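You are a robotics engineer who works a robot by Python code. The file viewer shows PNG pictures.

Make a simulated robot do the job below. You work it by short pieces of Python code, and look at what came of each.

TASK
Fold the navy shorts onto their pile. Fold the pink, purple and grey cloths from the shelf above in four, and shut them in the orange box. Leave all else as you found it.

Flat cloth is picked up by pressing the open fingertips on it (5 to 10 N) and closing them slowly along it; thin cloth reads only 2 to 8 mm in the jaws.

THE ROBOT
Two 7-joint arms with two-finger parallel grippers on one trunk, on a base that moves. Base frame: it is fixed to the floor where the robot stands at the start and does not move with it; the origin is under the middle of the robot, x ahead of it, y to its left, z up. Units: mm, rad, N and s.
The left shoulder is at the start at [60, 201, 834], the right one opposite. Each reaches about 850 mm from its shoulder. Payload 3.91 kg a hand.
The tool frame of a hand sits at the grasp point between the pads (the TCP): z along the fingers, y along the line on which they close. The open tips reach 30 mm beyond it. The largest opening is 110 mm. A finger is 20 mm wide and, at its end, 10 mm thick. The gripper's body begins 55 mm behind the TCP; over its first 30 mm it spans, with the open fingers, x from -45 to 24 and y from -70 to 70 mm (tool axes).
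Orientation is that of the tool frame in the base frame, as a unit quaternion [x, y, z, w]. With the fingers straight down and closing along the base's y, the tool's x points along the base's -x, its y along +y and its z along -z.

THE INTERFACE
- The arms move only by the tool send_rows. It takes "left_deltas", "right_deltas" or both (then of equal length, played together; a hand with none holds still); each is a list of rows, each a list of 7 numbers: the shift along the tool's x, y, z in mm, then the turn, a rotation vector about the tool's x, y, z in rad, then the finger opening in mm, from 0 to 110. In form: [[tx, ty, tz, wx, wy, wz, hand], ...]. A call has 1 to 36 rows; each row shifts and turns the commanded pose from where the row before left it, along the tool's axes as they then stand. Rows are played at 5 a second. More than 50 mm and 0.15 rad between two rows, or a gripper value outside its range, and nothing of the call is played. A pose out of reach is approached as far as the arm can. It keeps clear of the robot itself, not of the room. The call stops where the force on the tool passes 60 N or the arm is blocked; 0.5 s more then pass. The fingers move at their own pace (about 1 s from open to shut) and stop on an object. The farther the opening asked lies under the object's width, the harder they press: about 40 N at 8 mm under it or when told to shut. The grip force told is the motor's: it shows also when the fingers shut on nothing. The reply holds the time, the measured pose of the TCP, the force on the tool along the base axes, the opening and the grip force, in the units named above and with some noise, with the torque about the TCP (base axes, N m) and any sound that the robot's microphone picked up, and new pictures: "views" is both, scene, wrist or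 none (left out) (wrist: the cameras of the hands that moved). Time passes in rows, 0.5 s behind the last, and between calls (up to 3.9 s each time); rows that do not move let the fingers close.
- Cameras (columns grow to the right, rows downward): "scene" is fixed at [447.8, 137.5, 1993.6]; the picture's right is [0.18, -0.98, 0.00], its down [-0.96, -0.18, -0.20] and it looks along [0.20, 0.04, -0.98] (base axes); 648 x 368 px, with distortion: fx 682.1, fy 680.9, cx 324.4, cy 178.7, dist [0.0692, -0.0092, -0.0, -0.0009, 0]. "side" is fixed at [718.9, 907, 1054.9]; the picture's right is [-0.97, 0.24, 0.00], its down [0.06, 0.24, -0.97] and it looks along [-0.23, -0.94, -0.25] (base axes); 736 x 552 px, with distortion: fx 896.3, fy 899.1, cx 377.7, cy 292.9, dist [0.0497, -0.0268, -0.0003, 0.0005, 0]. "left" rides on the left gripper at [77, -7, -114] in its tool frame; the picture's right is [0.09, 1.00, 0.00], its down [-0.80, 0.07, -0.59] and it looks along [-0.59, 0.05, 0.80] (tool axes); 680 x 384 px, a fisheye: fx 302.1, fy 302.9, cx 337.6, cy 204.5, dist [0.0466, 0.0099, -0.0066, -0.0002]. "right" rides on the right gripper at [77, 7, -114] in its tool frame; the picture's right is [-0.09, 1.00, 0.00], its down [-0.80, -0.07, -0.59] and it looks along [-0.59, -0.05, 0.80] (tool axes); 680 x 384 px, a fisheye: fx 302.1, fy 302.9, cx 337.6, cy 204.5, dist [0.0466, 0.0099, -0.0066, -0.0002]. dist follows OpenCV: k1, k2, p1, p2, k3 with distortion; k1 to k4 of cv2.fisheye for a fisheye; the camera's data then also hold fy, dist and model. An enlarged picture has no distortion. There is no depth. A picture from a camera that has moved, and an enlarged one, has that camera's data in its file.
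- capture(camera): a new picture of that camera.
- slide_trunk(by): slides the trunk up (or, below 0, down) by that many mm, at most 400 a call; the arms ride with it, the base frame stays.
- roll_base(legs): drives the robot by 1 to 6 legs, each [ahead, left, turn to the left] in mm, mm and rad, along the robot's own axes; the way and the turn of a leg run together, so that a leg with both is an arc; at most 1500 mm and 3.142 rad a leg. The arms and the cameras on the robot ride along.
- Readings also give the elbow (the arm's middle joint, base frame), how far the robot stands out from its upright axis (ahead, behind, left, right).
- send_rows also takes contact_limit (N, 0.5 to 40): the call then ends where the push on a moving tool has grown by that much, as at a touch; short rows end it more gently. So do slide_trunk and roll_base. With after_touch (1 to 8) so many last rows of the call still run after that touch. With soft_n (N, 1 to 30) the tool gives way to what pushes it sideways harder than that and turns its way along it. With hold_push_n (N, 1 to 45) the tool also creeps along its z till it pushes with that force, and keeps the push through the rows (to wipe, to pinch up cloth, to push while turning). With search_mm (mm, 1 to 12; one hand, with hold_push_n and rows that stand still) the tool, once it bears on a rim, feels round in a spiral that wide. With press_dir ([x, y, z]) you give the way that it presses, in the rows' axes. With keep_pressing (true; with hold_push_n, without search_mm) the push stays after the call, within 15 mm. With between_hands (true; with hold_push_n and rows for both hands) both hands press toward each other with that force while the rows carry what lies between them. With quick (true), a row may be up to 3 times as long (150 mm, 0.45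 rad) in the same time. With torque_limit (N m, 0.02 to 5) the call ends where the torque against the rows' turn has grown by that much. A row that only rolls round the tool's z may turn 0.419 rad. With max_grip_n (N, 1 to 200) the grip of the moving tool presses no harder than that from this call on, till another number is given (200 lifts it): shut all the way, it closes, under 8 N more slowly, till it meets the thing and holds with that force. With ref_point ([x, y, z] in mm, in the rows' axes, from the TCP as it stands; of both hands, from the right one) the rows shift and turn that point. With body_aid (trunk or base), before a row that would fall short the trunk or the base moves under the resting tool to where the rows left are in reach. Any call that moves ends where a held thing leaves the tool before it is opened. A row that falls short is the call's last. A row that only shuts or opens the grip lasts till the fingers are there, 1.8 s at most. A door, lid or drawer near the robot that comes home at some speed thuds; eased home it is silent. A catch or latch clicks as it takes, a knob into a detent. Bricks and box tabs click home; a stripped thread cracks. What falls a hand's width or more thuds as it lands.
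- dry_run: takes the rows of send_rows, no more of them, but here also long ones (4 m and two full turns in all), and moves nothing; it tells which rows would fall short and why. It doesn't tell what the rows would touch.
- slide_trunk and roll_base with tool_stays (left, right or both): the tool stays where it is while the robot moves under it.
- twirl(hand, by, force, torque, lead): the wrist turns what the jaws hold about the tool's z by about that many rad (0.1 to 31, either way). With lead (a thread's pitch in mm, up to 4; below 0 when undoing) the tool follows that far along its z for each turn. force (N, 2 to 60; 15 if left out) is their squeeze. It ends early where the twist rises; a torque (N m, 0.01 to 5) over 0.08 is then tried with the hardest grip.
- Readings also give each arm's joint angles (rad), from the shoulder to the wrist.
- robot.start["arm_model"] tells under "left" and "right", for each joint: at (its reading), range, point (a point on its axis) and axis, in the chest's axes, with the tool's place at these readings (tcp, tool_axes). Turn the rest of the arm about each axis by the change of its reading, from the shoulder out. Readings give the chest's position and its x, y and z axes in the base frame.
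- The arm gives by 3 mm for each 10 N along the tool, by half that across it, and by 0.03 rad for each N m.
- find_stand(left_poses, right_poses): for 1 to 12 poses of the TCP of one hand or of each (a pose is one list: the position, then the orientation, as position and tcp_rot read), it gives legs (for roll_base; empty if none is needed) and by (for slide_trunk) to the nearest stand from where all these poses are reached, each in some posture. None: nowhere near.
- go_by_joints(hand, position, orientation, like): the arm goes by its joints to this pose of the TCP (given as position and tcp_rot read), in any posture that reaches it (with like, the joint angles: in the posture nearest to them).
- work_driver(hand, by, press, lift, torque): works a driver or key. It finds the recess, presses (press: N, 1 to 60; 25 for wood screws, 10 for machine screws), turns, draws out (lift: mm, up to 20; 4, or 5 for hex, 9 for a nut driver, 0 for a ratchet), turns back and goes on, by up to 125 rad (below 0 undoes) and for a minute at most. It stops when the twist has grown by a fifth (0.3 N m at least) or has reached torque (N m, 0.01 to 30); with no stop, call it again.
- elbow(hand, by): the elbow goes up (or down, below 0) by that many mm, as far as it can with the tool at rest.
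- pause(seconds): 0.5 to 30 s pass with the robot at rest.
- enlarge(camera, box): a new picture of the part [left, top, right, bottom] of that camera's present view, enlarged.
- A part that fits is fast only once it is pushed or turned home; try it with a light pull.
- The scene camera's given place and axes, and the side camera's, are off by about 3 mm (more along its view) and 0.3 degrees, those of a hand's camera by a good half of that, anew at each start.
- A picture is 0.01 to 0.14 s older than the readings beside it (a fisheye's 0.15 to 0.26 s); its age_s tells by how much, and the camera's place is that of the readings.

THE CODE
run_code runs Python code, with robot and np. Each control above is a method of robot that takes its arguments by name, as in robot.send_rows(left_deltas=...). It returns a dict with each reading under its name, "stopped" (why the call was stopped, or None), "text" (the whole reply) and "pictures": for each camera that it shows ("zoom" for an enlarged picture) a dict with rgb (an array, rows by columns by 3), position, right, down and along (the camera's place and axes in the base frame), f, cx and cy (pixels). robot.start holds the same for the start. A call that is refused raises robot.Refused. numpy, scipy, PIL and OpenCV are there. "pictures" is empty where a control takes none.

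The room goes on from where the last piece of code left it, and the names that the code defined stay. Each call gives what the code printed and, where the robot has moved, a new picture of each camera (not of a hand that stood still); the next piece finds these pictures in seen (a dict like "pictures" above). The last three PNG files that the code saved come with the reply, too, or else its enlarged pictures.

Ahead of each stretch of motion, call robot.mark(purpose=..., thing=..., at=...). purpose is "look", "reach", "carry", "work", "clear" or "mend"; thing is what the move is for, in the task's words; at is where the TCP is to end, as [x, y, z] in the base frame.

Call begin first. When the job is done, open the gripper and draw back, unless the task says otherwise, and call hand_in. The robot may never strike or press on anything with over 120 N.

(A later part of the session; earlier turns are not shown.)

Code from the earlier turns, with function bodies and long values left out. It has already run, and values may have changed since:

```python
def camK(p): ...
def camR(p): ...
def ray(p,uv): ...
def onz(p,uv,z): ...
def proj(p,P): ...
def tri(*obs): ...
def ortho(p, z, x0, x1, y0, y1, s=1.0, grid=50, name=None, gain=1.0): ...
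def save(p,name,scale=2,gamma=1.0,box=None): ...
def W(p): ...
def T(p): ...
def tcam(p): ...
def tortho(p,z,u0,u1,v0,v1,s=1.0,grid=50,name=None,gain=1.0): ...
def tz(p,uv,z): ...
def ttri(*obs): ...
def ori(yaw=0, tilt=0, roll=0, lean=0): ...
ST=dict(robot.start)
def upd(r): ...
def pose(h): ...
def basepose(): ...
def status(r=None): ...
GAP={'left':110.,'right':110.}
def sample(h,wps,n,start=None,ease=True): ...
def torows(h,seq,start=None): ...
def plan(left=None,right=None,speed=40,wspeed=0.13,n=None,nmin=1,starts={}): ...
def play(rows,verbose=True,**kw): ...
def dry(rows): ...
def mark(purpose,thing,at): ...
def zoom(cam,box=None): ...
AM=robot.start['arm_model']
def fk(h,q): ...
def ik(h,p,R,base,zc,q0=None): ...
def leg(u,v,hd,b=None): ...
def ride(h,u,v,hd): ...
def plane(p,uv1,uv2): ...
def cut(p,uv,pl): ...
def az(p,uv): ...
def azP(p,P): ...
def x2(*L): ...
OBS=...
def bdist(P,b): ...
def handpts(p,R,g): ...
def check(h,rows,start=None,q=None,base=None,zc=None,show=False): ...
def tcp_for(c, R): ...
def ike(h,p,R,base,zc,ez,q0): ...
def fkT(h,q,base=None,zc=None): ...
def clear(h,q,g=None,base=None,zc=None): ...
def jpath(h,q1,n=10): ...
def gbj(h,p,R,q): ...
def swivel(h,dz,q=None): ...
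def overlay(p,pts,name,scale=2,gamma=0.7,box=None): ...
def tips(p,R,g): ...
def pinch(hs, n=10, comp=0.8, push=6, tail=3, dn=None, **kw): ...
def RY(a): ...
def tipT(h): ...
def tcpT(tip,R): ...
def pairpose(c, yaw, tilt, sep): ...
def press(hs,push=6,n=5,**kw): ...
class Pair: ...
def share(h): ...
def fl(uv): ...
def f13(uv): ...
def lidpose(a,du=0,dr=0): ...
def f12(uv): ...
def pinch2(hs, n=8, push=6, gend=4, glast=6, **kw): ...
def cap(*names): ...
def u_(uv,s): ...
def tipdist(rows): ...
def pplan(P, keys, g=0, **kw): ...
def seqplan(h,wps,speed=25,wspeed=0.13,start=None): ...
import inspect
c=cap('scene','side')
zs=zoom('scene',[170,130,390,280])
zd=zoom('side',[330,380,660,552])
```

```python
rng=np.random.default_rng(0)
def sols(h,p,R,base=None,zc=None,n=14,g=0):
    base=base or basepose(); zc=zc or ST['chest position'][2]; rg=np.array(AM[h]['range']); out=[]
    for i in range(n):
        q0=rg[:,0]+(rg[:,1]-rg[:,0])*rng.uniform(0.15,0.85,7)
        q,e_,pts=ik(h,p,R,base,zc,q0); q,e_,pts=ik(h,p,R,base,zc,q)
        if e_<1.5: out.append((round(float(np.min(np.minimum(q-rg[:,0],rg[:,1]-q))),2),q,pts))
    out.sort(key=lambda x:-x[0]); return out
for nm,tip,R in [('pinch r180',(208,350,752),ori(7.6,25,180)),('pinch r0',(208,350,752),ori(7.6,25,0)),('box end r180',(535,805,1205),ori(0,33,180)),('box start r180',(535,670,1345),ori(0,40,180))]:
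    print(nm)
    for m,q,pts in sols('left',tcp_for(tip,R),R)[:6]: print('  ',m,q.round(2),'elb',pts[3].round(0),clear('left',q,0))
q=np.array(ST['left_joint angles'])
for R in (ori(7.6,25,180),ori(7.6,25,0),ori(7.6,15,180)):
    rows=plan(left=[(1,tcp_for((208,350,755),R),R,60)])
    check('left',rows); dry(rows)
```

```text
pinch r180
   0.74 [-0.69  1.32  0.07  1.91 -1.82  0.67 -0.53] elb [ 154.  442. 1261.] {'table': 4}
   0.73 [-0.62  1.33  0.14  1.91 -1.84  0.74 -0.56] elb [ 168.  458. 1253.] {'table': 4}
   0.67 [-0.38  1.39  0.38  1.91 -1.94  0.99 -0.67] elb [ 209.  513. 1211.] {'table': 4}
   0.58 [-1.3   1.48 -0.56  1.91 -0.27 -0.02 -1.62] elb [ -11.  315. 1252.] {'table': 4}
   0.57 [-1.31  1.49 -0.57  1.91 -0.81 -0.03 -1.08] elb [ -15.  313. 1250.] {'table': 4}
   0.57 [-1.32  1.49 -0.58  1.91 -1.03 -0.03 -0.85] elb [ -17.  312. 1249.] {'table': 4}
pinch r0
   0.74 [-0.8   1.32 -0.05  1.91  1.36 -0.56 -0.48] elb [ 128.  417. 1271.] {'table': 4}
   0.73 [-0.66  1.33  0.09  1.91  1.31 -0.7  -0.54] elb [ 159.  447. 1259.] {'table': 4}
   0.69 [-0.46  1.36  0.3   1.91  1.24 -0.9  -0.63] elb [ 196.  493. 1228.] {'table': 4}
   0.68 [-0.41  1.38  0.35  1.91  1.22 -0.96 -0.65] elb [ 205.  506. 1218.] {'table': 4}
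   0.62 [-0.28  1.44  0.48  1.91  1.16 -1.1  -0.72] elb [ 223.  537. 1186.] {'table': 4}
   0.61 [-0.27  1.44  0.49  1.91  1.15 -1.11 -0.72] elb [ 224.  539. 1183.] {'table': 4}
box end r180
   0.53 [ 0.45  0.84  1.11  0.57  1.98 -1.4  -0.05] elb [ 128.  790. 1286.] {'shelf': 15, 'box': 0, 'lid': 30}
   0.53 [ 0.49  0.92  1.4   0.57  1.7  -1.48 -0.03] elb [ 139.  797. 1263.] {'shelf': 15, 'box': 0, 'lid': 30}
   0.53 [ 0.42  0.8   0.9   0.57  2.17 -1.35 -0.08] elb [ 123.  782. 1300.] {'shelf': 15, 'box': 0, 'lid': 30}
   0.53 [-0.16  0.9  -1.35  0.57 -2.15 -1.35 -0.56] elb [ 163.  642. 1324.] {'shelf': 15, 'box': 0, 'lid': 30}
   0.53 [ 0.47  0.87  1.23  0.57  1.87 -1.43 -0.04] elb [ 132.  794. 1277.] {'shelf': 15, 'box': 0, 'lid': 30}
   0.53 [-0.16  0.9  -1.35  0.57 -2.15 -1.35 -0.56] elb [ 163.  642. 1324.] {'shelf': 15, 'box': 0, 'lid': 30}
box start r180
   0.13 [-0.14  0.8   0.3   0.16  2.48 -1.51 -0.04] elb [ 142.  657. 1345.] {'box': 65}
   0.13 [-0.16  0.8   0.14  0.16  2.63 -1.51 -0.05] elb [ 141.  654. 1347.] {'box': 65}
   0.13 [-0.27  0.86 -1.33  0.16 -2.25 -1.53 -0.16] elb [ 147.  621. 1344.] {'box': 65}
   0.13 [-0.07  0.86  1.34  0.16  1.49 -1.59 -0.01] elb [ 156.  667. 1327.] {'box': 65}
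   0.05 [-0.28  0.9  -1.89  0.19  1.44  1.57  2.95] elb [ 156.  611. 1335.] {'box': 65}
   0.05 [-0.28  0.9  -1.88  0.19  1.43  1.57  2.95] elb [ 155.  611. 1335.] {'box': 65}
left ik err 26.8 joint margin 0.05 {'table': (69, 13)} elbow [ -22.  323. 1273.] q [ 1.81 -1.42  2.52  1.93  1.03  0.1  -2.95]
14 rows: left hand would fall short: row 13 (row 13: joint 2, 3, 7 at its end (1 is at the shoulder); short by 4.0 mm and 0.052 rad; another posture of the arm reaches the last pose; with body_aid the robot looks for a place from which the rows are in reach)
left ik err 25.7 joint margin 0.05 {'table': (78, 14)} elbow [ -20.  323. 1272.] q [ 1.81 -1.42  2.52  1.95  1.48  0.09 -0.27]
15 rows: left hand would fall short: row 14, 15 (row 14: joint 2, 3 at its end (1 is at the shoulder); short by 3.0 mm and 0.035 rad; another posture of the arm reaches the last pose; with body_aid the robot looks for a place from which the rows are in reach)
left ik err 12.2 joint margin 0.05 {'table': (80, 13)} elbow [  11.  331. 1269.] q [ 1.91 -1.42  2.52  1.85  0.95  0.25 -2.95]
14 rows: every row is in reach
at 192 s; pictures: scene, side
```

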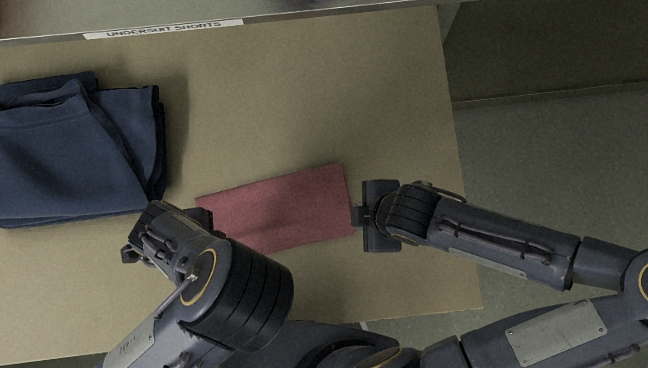

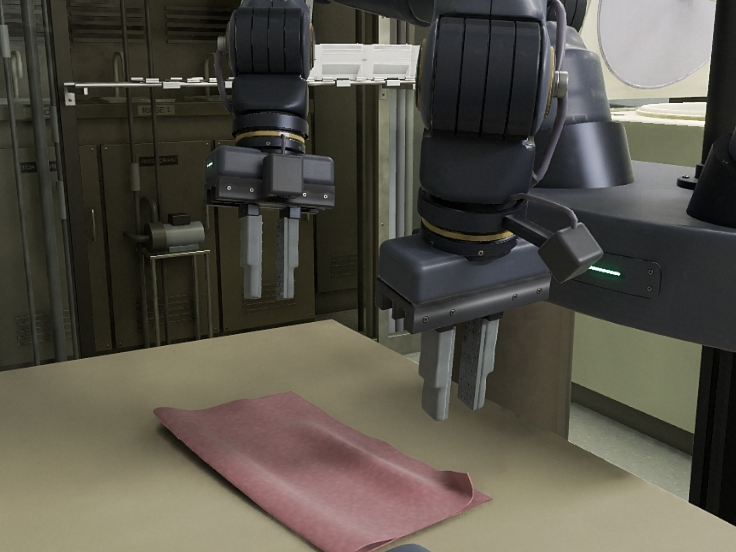

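```python
R=ori(7.6,25,180); p=tcp_for((205,352,830),R)
q1,e_,pts=ik('left',p,R,basepose(),ST['chest position'][2],[-0.4,1.3,0.35,1.95,-1.93,0.95,-0.65]); print(q1.round(2),e_)
jpath('left',q1,12)
print(AM['left']['point'],AM['left']['axis'],AM['left']['at'])
q1b=q1.copy(); q1b[4]+=np.pi; q1b[5]*=-1; q1b[6]-=np.pi; print(q1b)
R0=ori(7.6,25,0); p0=tcp_for((205,352,830),R0)
q2,e_,pts=ik('left',p0,R0,basepose(),ST['chest position'][2],[-0.4,1.3,0.35,1.95,1.2,-0.95,-0.65]); print(q2.round(2),e_)
jpath('left',q2,12)
```

```text
[-0.42  1.17  0.45  2.   -1.73  0.99 -0.79] 0.002328496602410558
[141. 458. 846.] elb [  42.  372. 1306.] {'table': 65}
[160. 429. 926.] elb [ -26.  397. 1364.] {}
[ 161.  415. 1002.] elb [ -87.  444. 1407.] {}
[ 153.  417. 1066.] elb [-132.  509. 1433.] {}
[ 147.  433. 1111.] elb [-152.  583. 1445.] {}
[ 149.  454. 1135.] elb [-144.  655. 1444.] {}
[ 160.  472. 1137.] elb [-111.  714. 1434.] {}
[ 179.  480. 1118.] elb [ -56.  751. 1416.] {}
[ 200.  473. 1082.] elb [  10.  761. 1395.] {}
[ 216.  452. 1034.] elb [  77.  740. 1370.] {}
[222. 421. 978.] elb [ 134.  690. 1343.] {}
[218. 386. 920.] elb [ 172.  619. 1314.] {}
[201. 352. 861.] elb [ 184.  535. 1281.] {}
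[[59.2, 145.9, -150.8], [59.0, 201.0, 0.4], [54.4, 235.3, 95.7], [43.5, 315.2, 318.1], [142.7, 322.2, 308.4], [353.3, 337.0, 287.8], [353.4, 337.0, 217.8]] [[-0.0011, 0.3425, 0.9395], [-0.1019, 0.9346, -0.3408], [0.0459, -0.3378, -0.9401], [-0.0993, 0.9349, -0.3408], [-0.9928, -0.07, 0.0971], [-0.0704, 0.9975, -0.0004], [-0.001, 0.0003, 1.0]] [0.10245, -0.04503, 0.00262, 1.68424, -0.34907, 1.47253, -0.06946]
[-0.42002186  1.16705375  0.44736748  2.00402626  1.41429605 -0.9874918
 -3.9277455 ]
[-0.42  1.17  0.45  2.    1.41 -0.99 -0.79] 0.002395290474529344
[141. 458. 846.] elb [  42.  372. 1306.] {'table': 65}
[208. 426. 933.] elb [ -26.  397. 1364.] {}
[ 246.  400. 1033.] elb [ -87.  444. 1407.] {}
[ 261.  392. 1130.] elb [-132.  509. 1433.] {}
[ 266.  402. 1205.] elb [-152.  583. 1445.] {}
[ 273.  421. 1248.] elb [-144.  655. 1444.] {}
[ 287.  437. 1256.] elb [-111.  714. 1434.] {}
[ 305.  439. 1228.] elb [ -56.  752. 1416.] {'shelf': 55}
[ 316.  421. 1173.] elb [  10.  761. 1394.] {'shelf': 40}
[ 310.  392. 1099.] elb [  77.  740. 1370.] {'shelf': 75}
[ 285.  362. 1015.] elb [ 135.  690. 1343.] {}
[245. 346. 933.] elb [ 172.  619. 1314.] {}
[201. 352. 861.] elb [ 185.  535. 1280.] {}
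at 192 s; pictures: none, as the robot has not moved
```

```python
RP=ori(7.6,30,180); C=np.array([208,350,752.])
p=tcp_for(C+[-8,6,85],RP)
q1,e_,pts=ik('left',p,RP,basepose(),ST['chest position'][2],[-0.35,1.3,0.4,1.95,-1.8,0.95,-0.75]); print(q1.round(2),e_,pts[3])
mark('reach','pink cloth',tcp_for(C,RP))
try:
    r=gbj('left',p,RP,q1)
except robot.Refused as e: print('refused',e)
```

```text
[-0.46  1.17  0.45  2.06 -1.8   1.07 -0.67] 0.0012119674511778377 [ 180.23889903  524.33356293 1282.64477285]
stopped: None | []
left p [193.7 355.4 868.2] z [ 0.5   0.06 -0.87] y [ 0.13 -0.99  0.  ] F [-0.4  0.2  0.4] gap 20.4 grip 0.1 elbow [ 179.  525. 1285.] q [-0.46  1.17  0.45  2.07 -1.81  1.07 -0.66]
right p [169.3 199.7 873.9] z [ 0.16  0.26 -0.95] y [-0.99  0.09 -0.14] F [-0.2  0.1  0. ] gap 19.7 grip 0.0 elbow [  -3. -108. 1187.] q [ 1.22  1.02  1.12  2.36 -1.66  0.87 -0.42]
base [-1.58671e+02  4.09307e+02 -5.00000e-03] trunk [-557.0, 33.0] out [420.0, 290.0, 290.0, 590.0] t 198.4
at 198 s; pictures: scene, left, side
```

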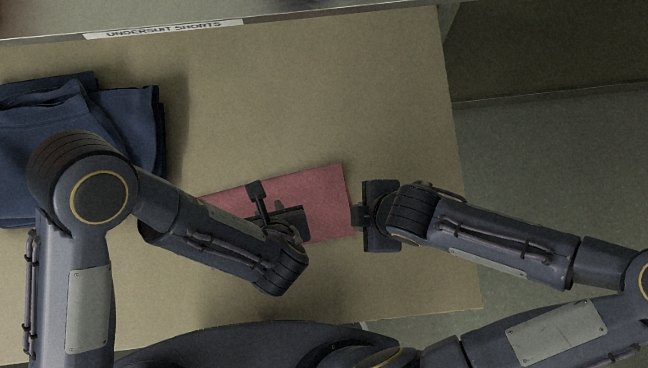

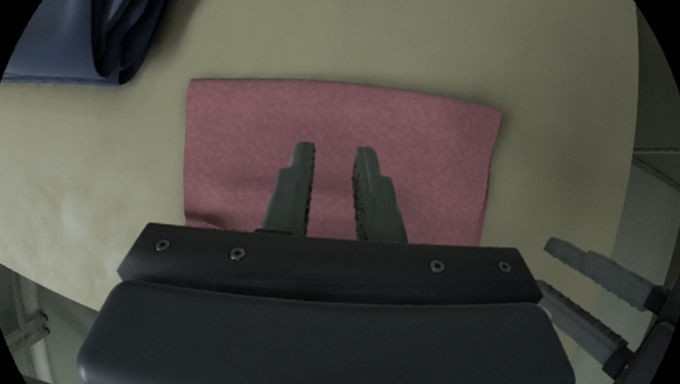

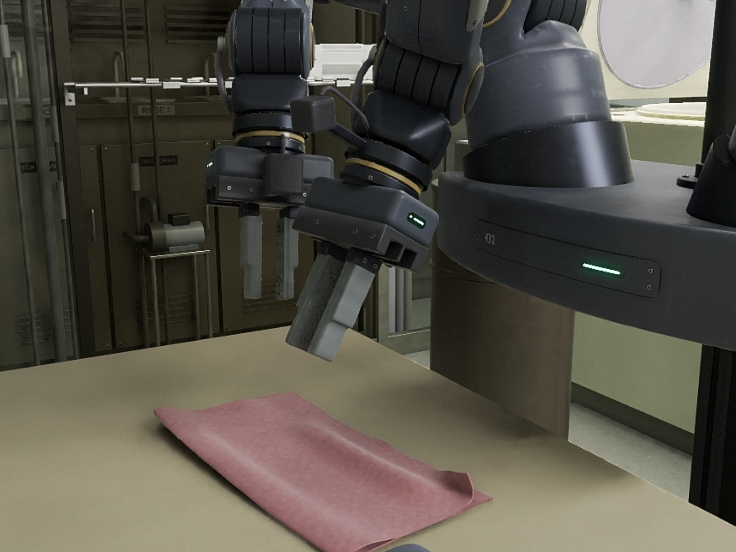

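```python
zl=zoom('left',[150,50,540,270])
tortho(zl,753,100,330,180,520,s=3,name='a.png')
rows=plan(left=[(1,tcp_for(C+[0,0,-2],RP),RP,60)],speed=25)
check('left',rows); dry(rows)
```

```text
left ik err 0.0 joint margin 0.61 {'table': (58, 4)} elbow [ 202.  490. 1210.] q [-0.45  1.42  0.34  1.92 -2.01  1.04 -0.54]
5 rows: every row is in reach
at 198 s; pictures: scene, side, a.png
```

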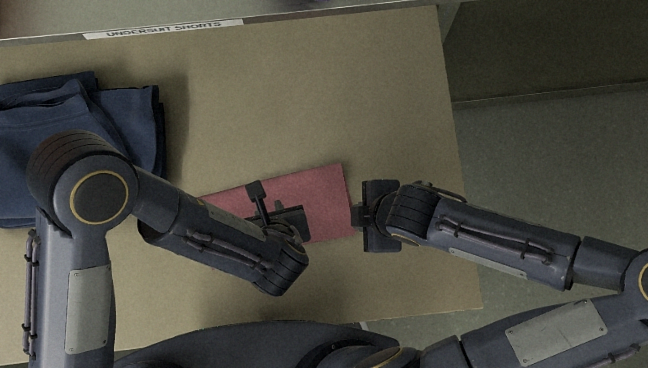

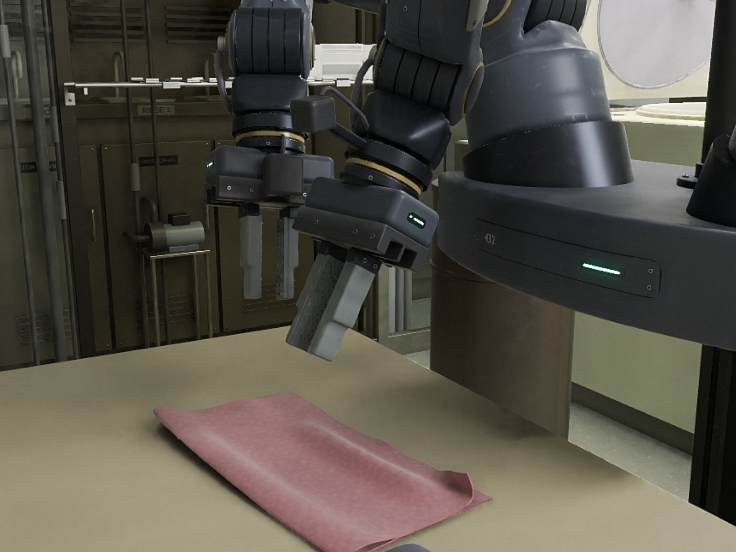

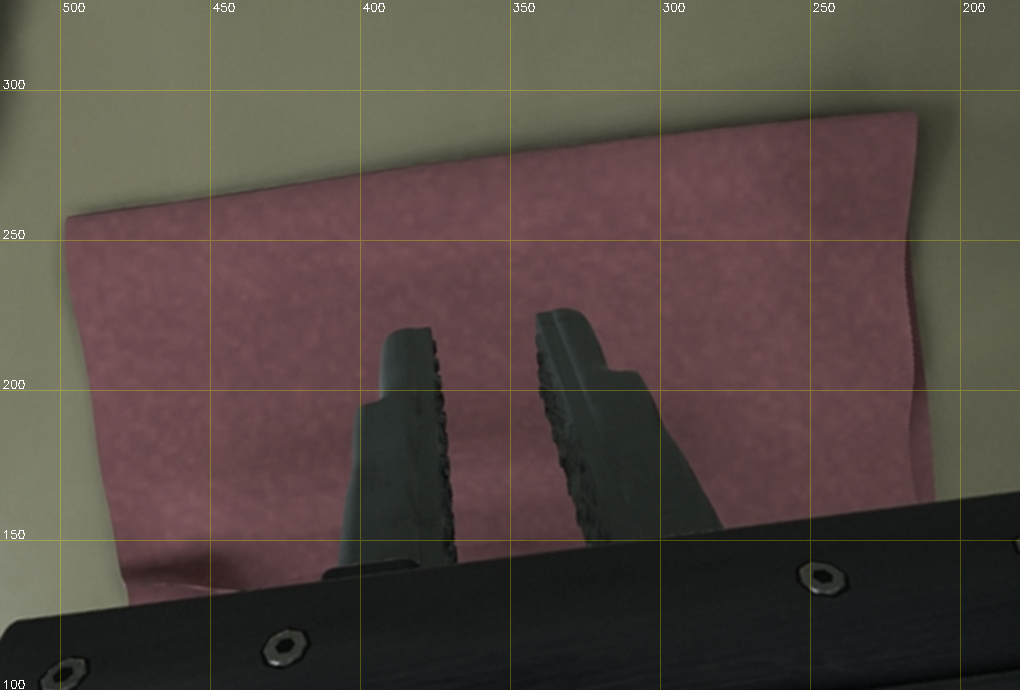

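```python
C=np.array([208,349,752.])
rows=plan(left=[(0.6,tcp_for(C+[-3,2,36],RP),RP,60),(1,tcp_for(C+[0,0,3],RP),RP,60)],speed=25,nmin=6)
r=play(rows)
r=press(['left'],push=6,n=6); share('left')
```

```text
stopped: None | ["left joints allow a turn about the tool's z of: [4.014, -4.189]"]
left p [201.6 348.4 785.5] z [ 0.49  0.07 -0.87] y [ 0.13 -0.99 -0.  ] F [-0.3  0.2  0.3] gap 60.2 grip 0.1 elbow [ 201.  491. 1215.] q [-0.45  1.4   0.34  1.93 -2.    1.04 -0.55]
right p [169.3 199.7 873.9] z [ 0.16  0.26 -0.95] y [-0.99  0.09 -0.14] F [-0.2 -0.   0.1] gap 19.7 grip 0.0 elbow [  -3. -108. 1187.] q [ 1.22  1.02  1.12  2.36 -1.66  0.87 -0.42]
base [-1.58671e+02  4.09307e+02 -5.00000e-03] trunk [-557.0, 33.0] out [440.0, 290.0, 290.0, 590.0] t 200.0
stopped: None | ["left joints allow a turn about the tool's z of: [4.014, -4.189]"]
left p [201.4 348.2 783.1] z [ 0.5   0.07 -0.87] y [ 0.13 -0.99 -0.  ] F [-0.8  0.9  5.9] gap 60.2 grip 0.0 elbow [ 201.  490. 1213.] q [-0.45  1.41  0.34  1.93 -2.    1.04 -0.54]
right p [169.2 199.8 873.8] z [ 0.16  0.27 -0.95] y [-0.99  0.09 -0.14] F [-0.2 -0.1  0.2] gap 19.7 grip 0.3 elbow [  -3. -108. 1186.] q [ 1.21  1.02  1.12  2.36 -1.66  0.87 -0.42]
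base [-1.58671e+02  4.09307e+02 -5.00000e-03] trunk [-557.0, 33.0] out [440.0, 290.0, 290.0, 590.0] t 201.4
left load offset along y 8.6 tips z [np.float64(752.2), np.float64(752.1)]
at 201 s; pictures: scene, left, side
```

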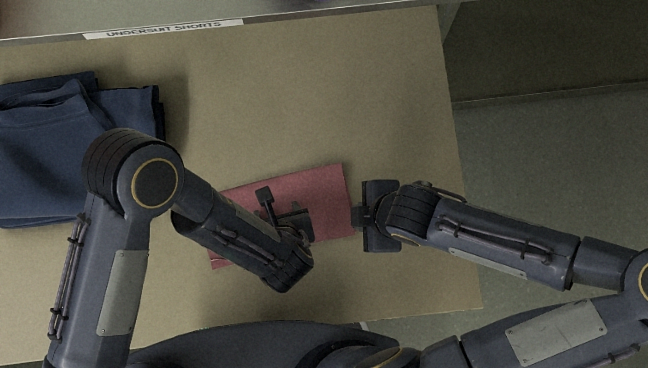

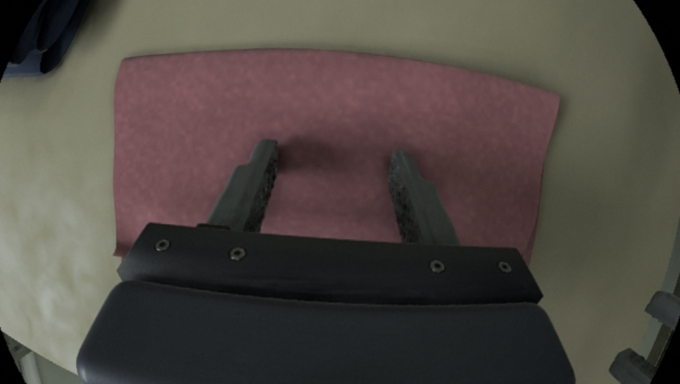

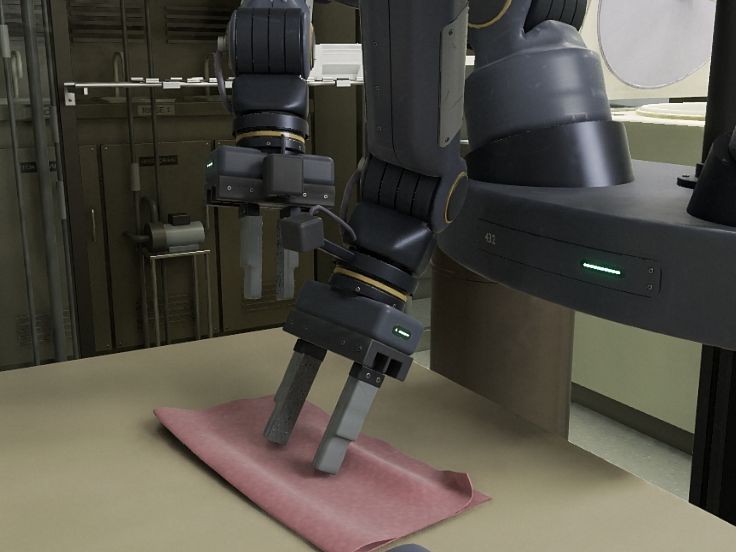

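```python
mark('work','pink cloth',pose('left')[0])
r=pinch2({'left':(1,0,0)},n=12,glast=8)
c=cap('right'); zd=zoom('side',[130,330,520,552]); save(zd,'a.png',scale=1.5); save(c['right'],'b.png',scale=1.5)
```

```text
stopped: stopped in row 13 (left hand): the held thing left the tool; the commanded pose is now the measured one | ["left joints allow a turn about the tool's z of: [4.014, -4.189]", 'stopped in row 13 (left hand): the held thing left the tool; the commanded pose is now the measured one']
left p [201.5 348.2 783.8] z [ 0.49  0.06 -0.87] y [ 0.13 -0.99 -0.  ] F [-0.3  0.1  1.5] gap 6.8 grip 1.2 elbow [ 200.  490. 1214.] q [-0.45  1.41  0.34  1.93 -2.    1.04 -0.54]
right p [169.4 199.7 873.9] z [ 0.16  0.27 -0.95] y [-0.99  0.09 -0.14] F [ 0.  -0.2  0.1] gap 19.7 grip 0.2 elbow [  -3. -108. 1187.] q [ 1.22  1.02  1.12  2.36 -1.66  0.87 -0.42]
base [-1.58671e+02  4.09307e+02 -5.00000e-03] trunk [-557.0, 33.0] out [440.0, 290.0, 290.0, 590.0] t 206.9
at 207 s; pictures: scene, left, side, a.png, b.png
```

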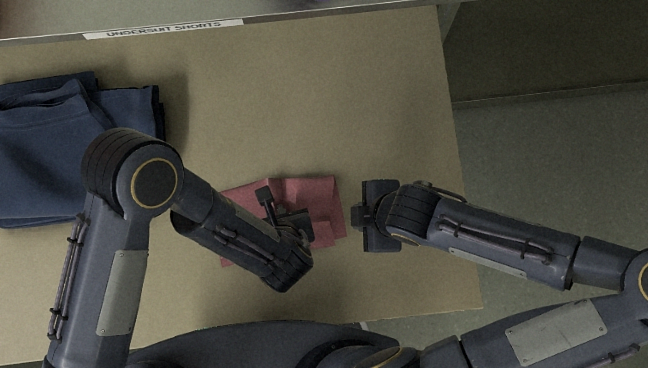

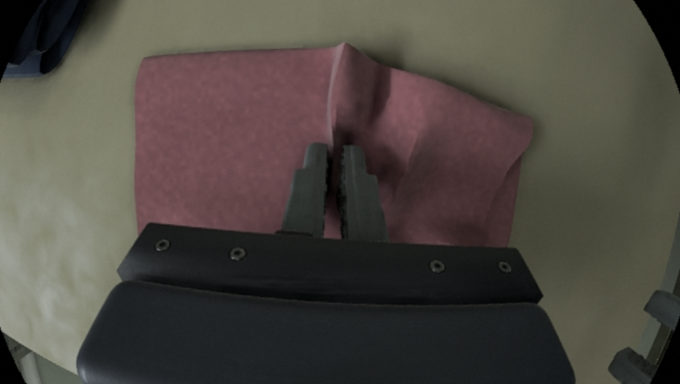

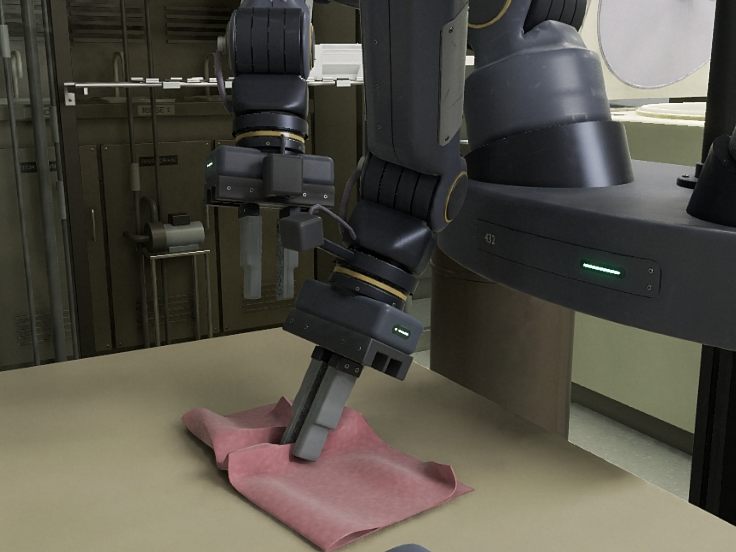

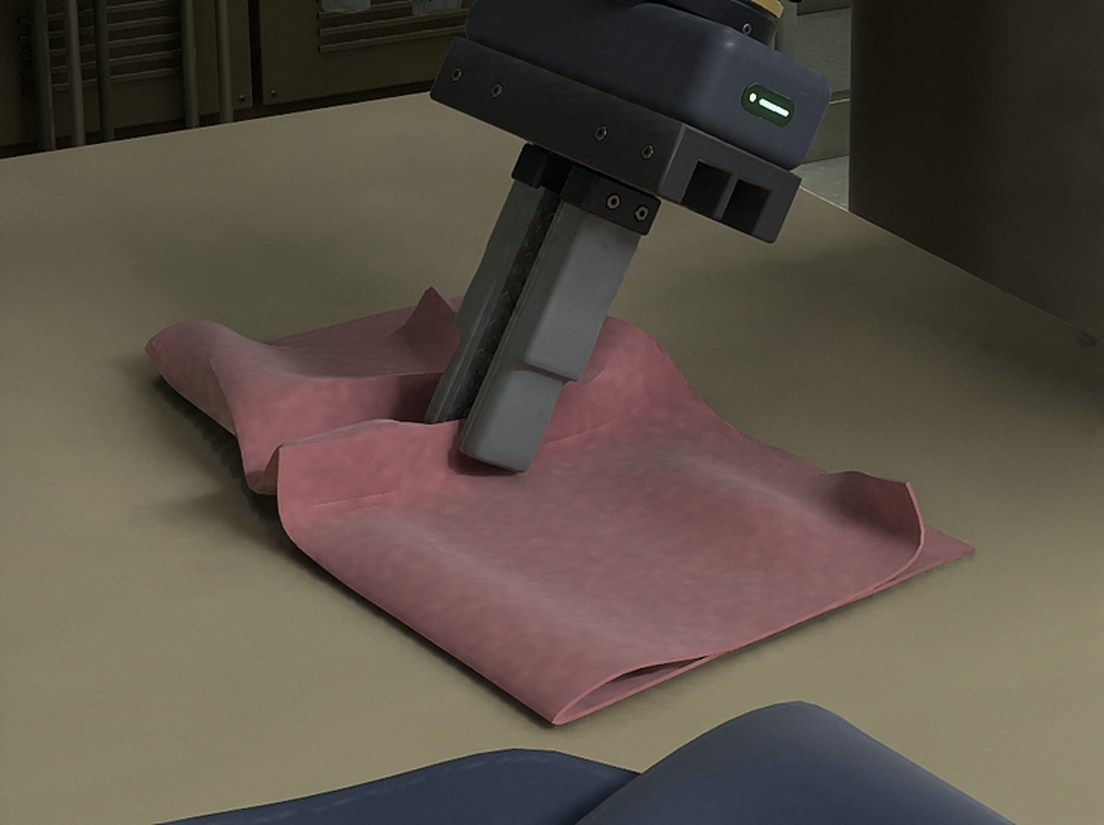

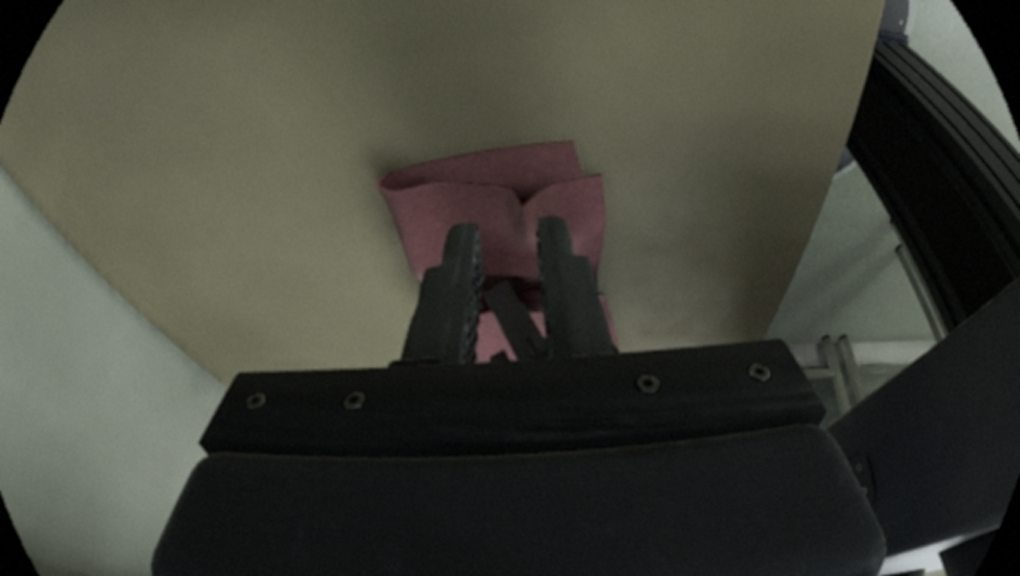

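```python
zl=zoom('left',[110,20,560,270]); save(zl,'a.png',scale=1.6,gamma=0.7)
zr=zoom('right',[230,80,430,250]); save(zr,'b.png',scale=1.6,gamma=0.7)
zs=zoom('scene',[200,150,380,280]); tortho(zs,753,80,340,170,520,s=2.8,name='c.png',gain=1.4)
```

```text
at 207 s; pictures: a.png, b.png, c.png
```

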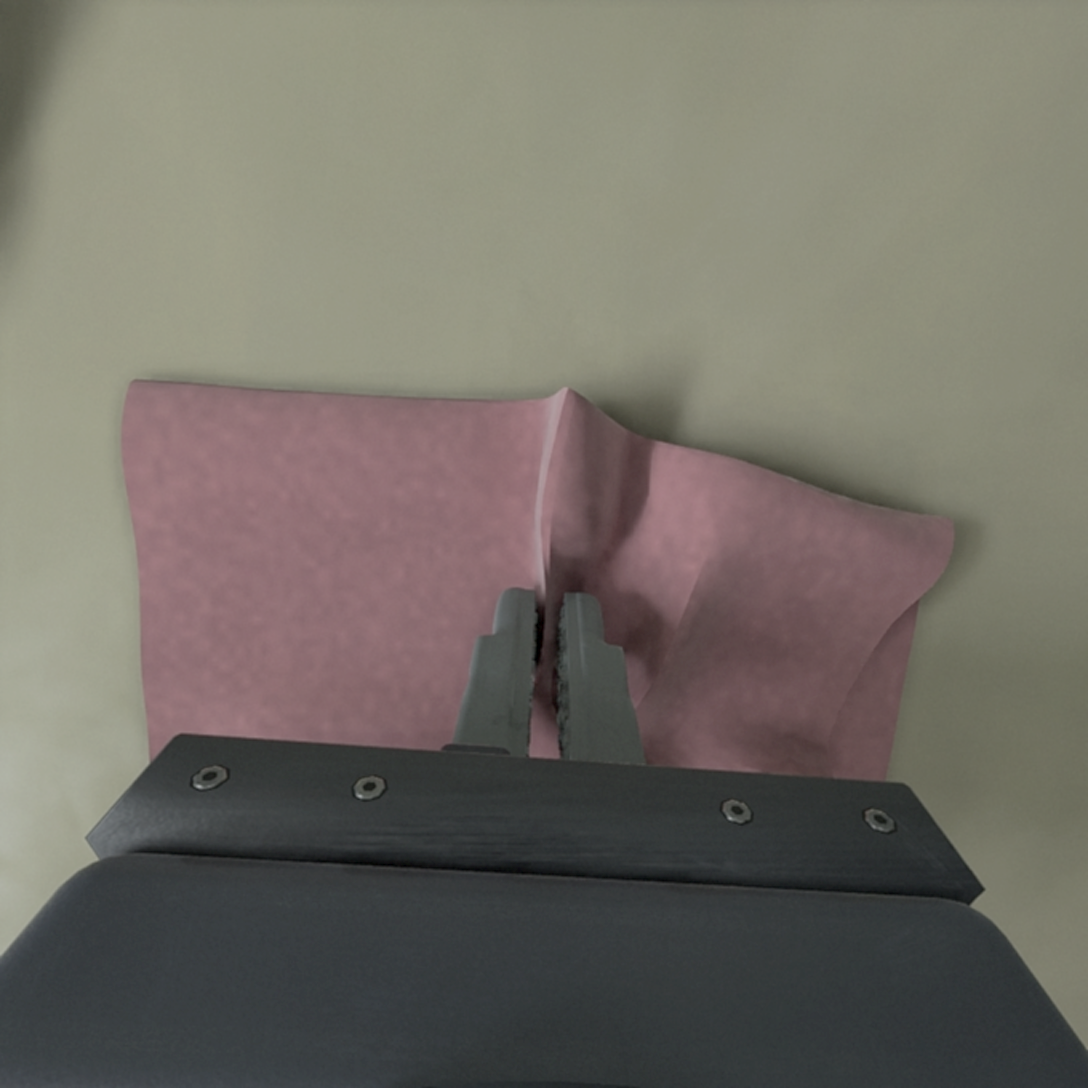

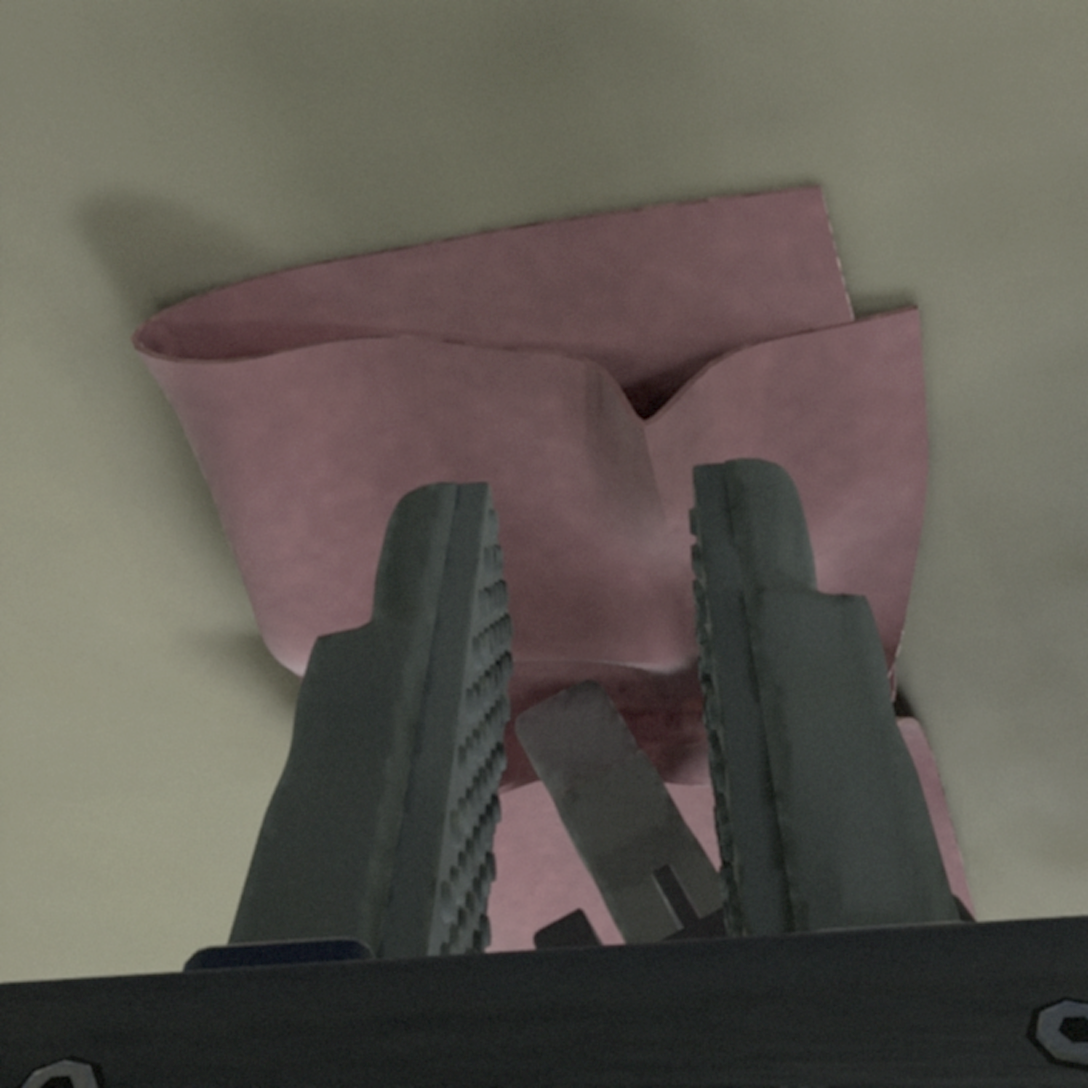

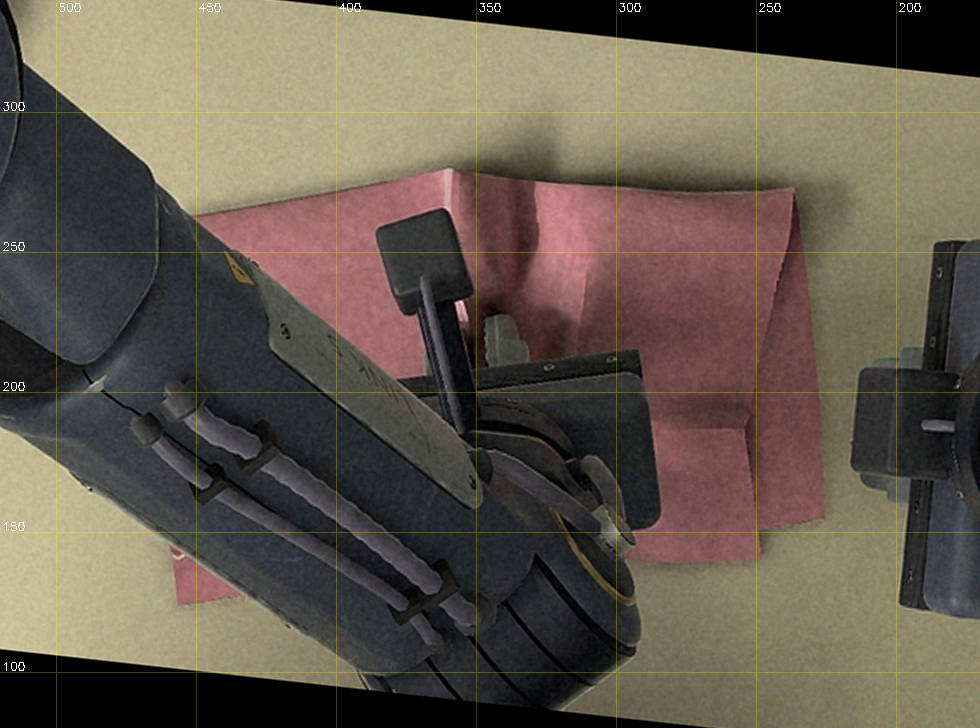

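```python
GAP['left']=7
pl,Rl=pose('left')
RL=ori(7.6,22,180); RR=ori(87,16)
cl=np.array([197,420,752.]); cr=np.array([202,273,752.])
rows=plan(left=[(0.15,pl+[0,0,6],Rl,18),(0.35,pl+[-2,4,30],Rl,24),(0.75,tcp_for(cl+[0,-4,28],RL),RL,24),(1,tcp_for(cl+[0,0,3],RL),RL,24)],
          right=[(0.3,pose('right')[0]+[5,5,-8],pose('right')[1],50),(0.75,tcp_for(cr+[-2,-8,34],RR),RR,66),(1,tcp_for(cr+[0,0,6],RR),RR,66)],speed=22,nmin=10)
check('left',rows); check('right',rows); d=dry(rows)
print(tipdist(rows))
if 'every row' in d['text']:
    mark('mend','pink cloth',tcp_for(cl,RL))
    r=play(rows)
    r=press(['left'],push=9,n=5,keep_pressing=True); share('left')
```

```text
left ik err 0.0 joint margin 0.53 {'table': (62, 0)} elbow [ 215.  563. 1231.] q [-0.26  1.29  0.3   2.09 -2.06  0.91 -0.6 ]
right ik err 0.0 joint margin 0.29 {'table': (88, 12)} elbow [ 107.  -59. 1096.] q [ 0.89  1.35  0.9   2.1  -1.76  0.94 -0.31]
13 rows: every row is in reach
[172. 169. 163. 155. 148. 144. 143. 143. 143. 141. 140. 139. 139.]
stopped: None | ["left joints allow a turn about the tool's z of: [3.665, -4.363]", "right joints allow a turn about the tool's z of: [3.491, -2.793]"]
left p [195.3 419.7 785.8] z [ 0.37  0.05 -0.93] y [ 0.13 -0.99 -0.  ] F [-0.2  0.1  0.3] gap 24.8 grip 0.1 elbow [ 214.  562. 1231.] q [-0.26  1.28  0.3   2.1  -2.07  0.91 -0.59]
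right p [201.7 274.2 789.5] z [ 0.01  0.28 -0.96] y [-1.    0.05  0.01] F [ 0.1 -0.1  0.2] gap 64.6 grip 0.1 elbow [ 108.  -59. 1101.] q [ 0.87  1.33  0.89  2.1  -1.75  0.93 -0.31]
base [-1.58671e+02  4.09307e+02 -5.00000e-03] trunk [-557.0, 33.0] out [450.0, 290.0, 290.0, 540.0] t 210.0
stopped: None | ["left joints allow a turn about the tool's z of: [3.665, -4.363]"]
left p [194.6 419.9 783.6] z [ 0.38  0.05 -0.92] y [ 0.13 -0.99  0.  ] F [-0.4  0.7  8.2] gap 14.6 grip 1.4 elbow [ 214.  561. 1229.] q [-0.26  1.29  0.29  2.1  -2.09  0.91 -0.58]
right p [201.7 274.2 789.6] z [ 0.01  0.28 -0.96] y [-1.    0.05  0.  ] F [ 0.  -0.2  0.4] gap 64.6 grip 0.1 elbow [ 108.  -59. 1101.] q [ 0.87  1.33  0.89  2.1  -1.75  0.93 -0.31]
base [-1.58671e+02  4.09307e+02 -5.00000e-03] trunk [-557.0, 33.0] out [450.0, 290.0, 290.0, 540.0] t 211.4
left load offset along y -5.8 tips z [np.float64(752.0), np.float64(752.1)]
at 211 s; pictures: scene, right, left, side
```

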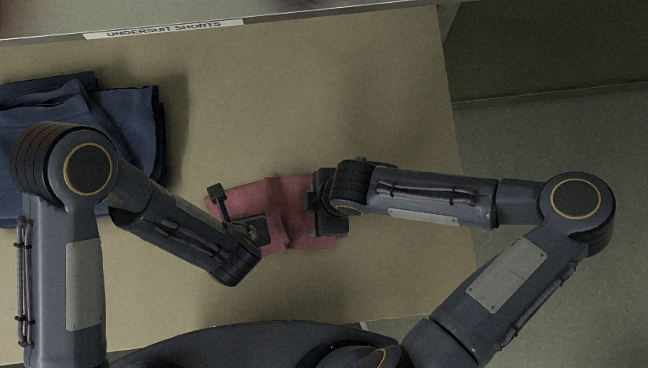

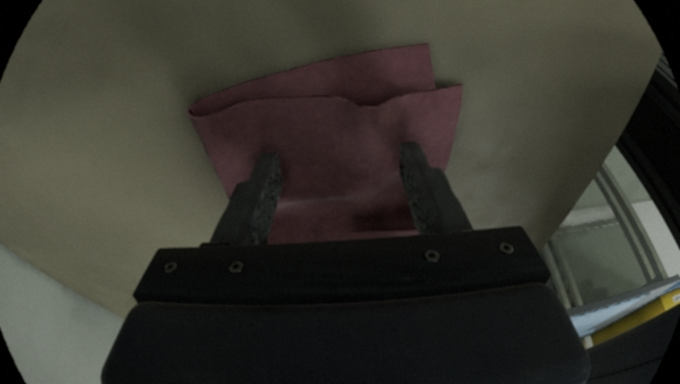

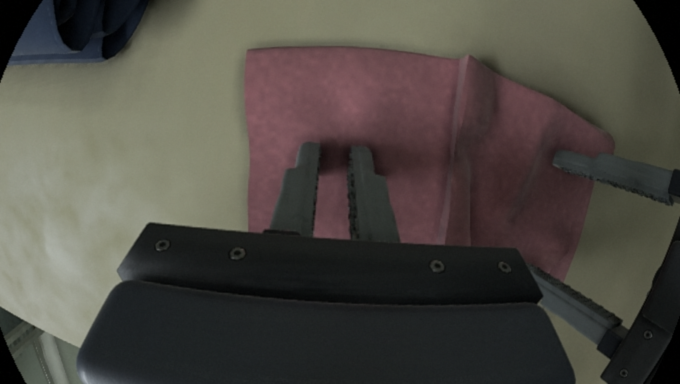

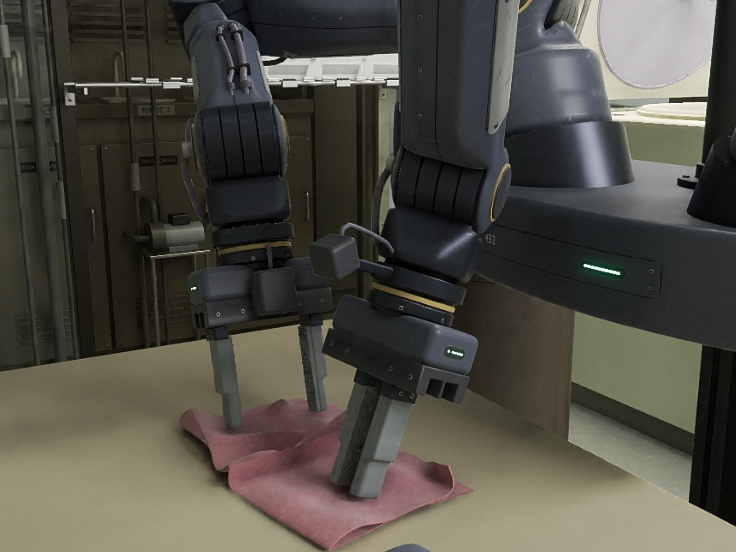

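```python
def press(hs,push=6,n=5,**kw):
    dn=sum(pose(h)[1].inv().apply([0,0,-1]) for h in hs); dn/=np.linalg.norm(dn)
    return play({h:[[0,0,0,0,0,0,GAP[h]]]*n for h in hs},hold_push_n=push,press_dir=[float(x) for x in dn],**kw)
mark('mend','pink cloth',tcp_for([223,215,752],RR))
r=press(['right'],push=4,n=7); share('right')
p0,R0=pose('right'); c0=p0+R0.apply([0,0,30])
R1=RY(10)*R0; c1=c0+[20,-56,0]
rows=plan(right=[(1,c1-R1.apply([0,0,30]),R1,78)],speed=9)
dn=R0.inv().apply([0,0,-1])
r=play(rows,hold_push_n=4,press_dir=[float(x) for x in dn])
zd=zoom('side',[130,330,520,552]); save(zd,'a.png',scale=1.5)
zr=zoom('right',[150,10,510,260]); save(zr,'b.png',scale=1.4,gamma=0.6)
```

```text
stopped: None | ["right joints allow a turn about the tool's z of: [3.491, -2.793]"]
left p [194.6 419.3 783.6] z [ 0.38  0.05 -0.92] y [ 0.13 -0.99  0.  ] F [-0.1 -0.4  8.3] gap 23.1 grip 0.1 elbow [ 215.  561. 1228.] q [-0.26  1.29  0.29  2.1  -2.09  0.91 -0.58]
right p [202.  274.5 783.6] z [ 0.01  0.28 -0.96] y [-1.    0.05  0.  ] F [ 0.2 -1.4  5.3] gap 64.6 grip 0.1 elbow [ 108.  -57. 1097.] q [ 0.87  1.35  0.88  2.09 -1.76  0.92 -0.31]
base [-1.58671e+02  4.09307e+02 -5.00000e-03] trunk [-557.0, 33.0] out [450.0, 290.0, 290.0, 540.0] t 213.4
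right load offset along y 16.9 tips z [np.float64(751.9), np.float64(752.1)]
stopped: None | ["right joints allow a turn about the tool's z of: [3.84, -3.84]"]
left p [194.7 418.8 783.6] z [ 0.38  0.04 -0.92] y [ 0.13 -0.99  0.01] F [ 0.  -1.4  7.7] gap 23.5 grip 0.1 elbow [ 215.  561. 1228.] q [-0.26  1.29  0.29  2.1  -2.09  0.91 -0.58]
right p [216.1 220.4 790.9] z [ 0.17  0.28 -0.95] y [-0.99  0.06 -0.16] F [-0.   3.4  7.8] gap 78.5 grip 0.0 elbow [  60.  -89. 1122.] q [ 1.03  1.24  0.87  2.14 -1.91  0.78 -0.38]
base [-1.58671e+02  4.09307e+02 -5.00000e-03] trunk [-557.0, 33.0] out [450.0, 290.0, 290.0, 570.0] t 215.8
at 216 s; pictures: scene, right, left, side, a.png, b.png
```

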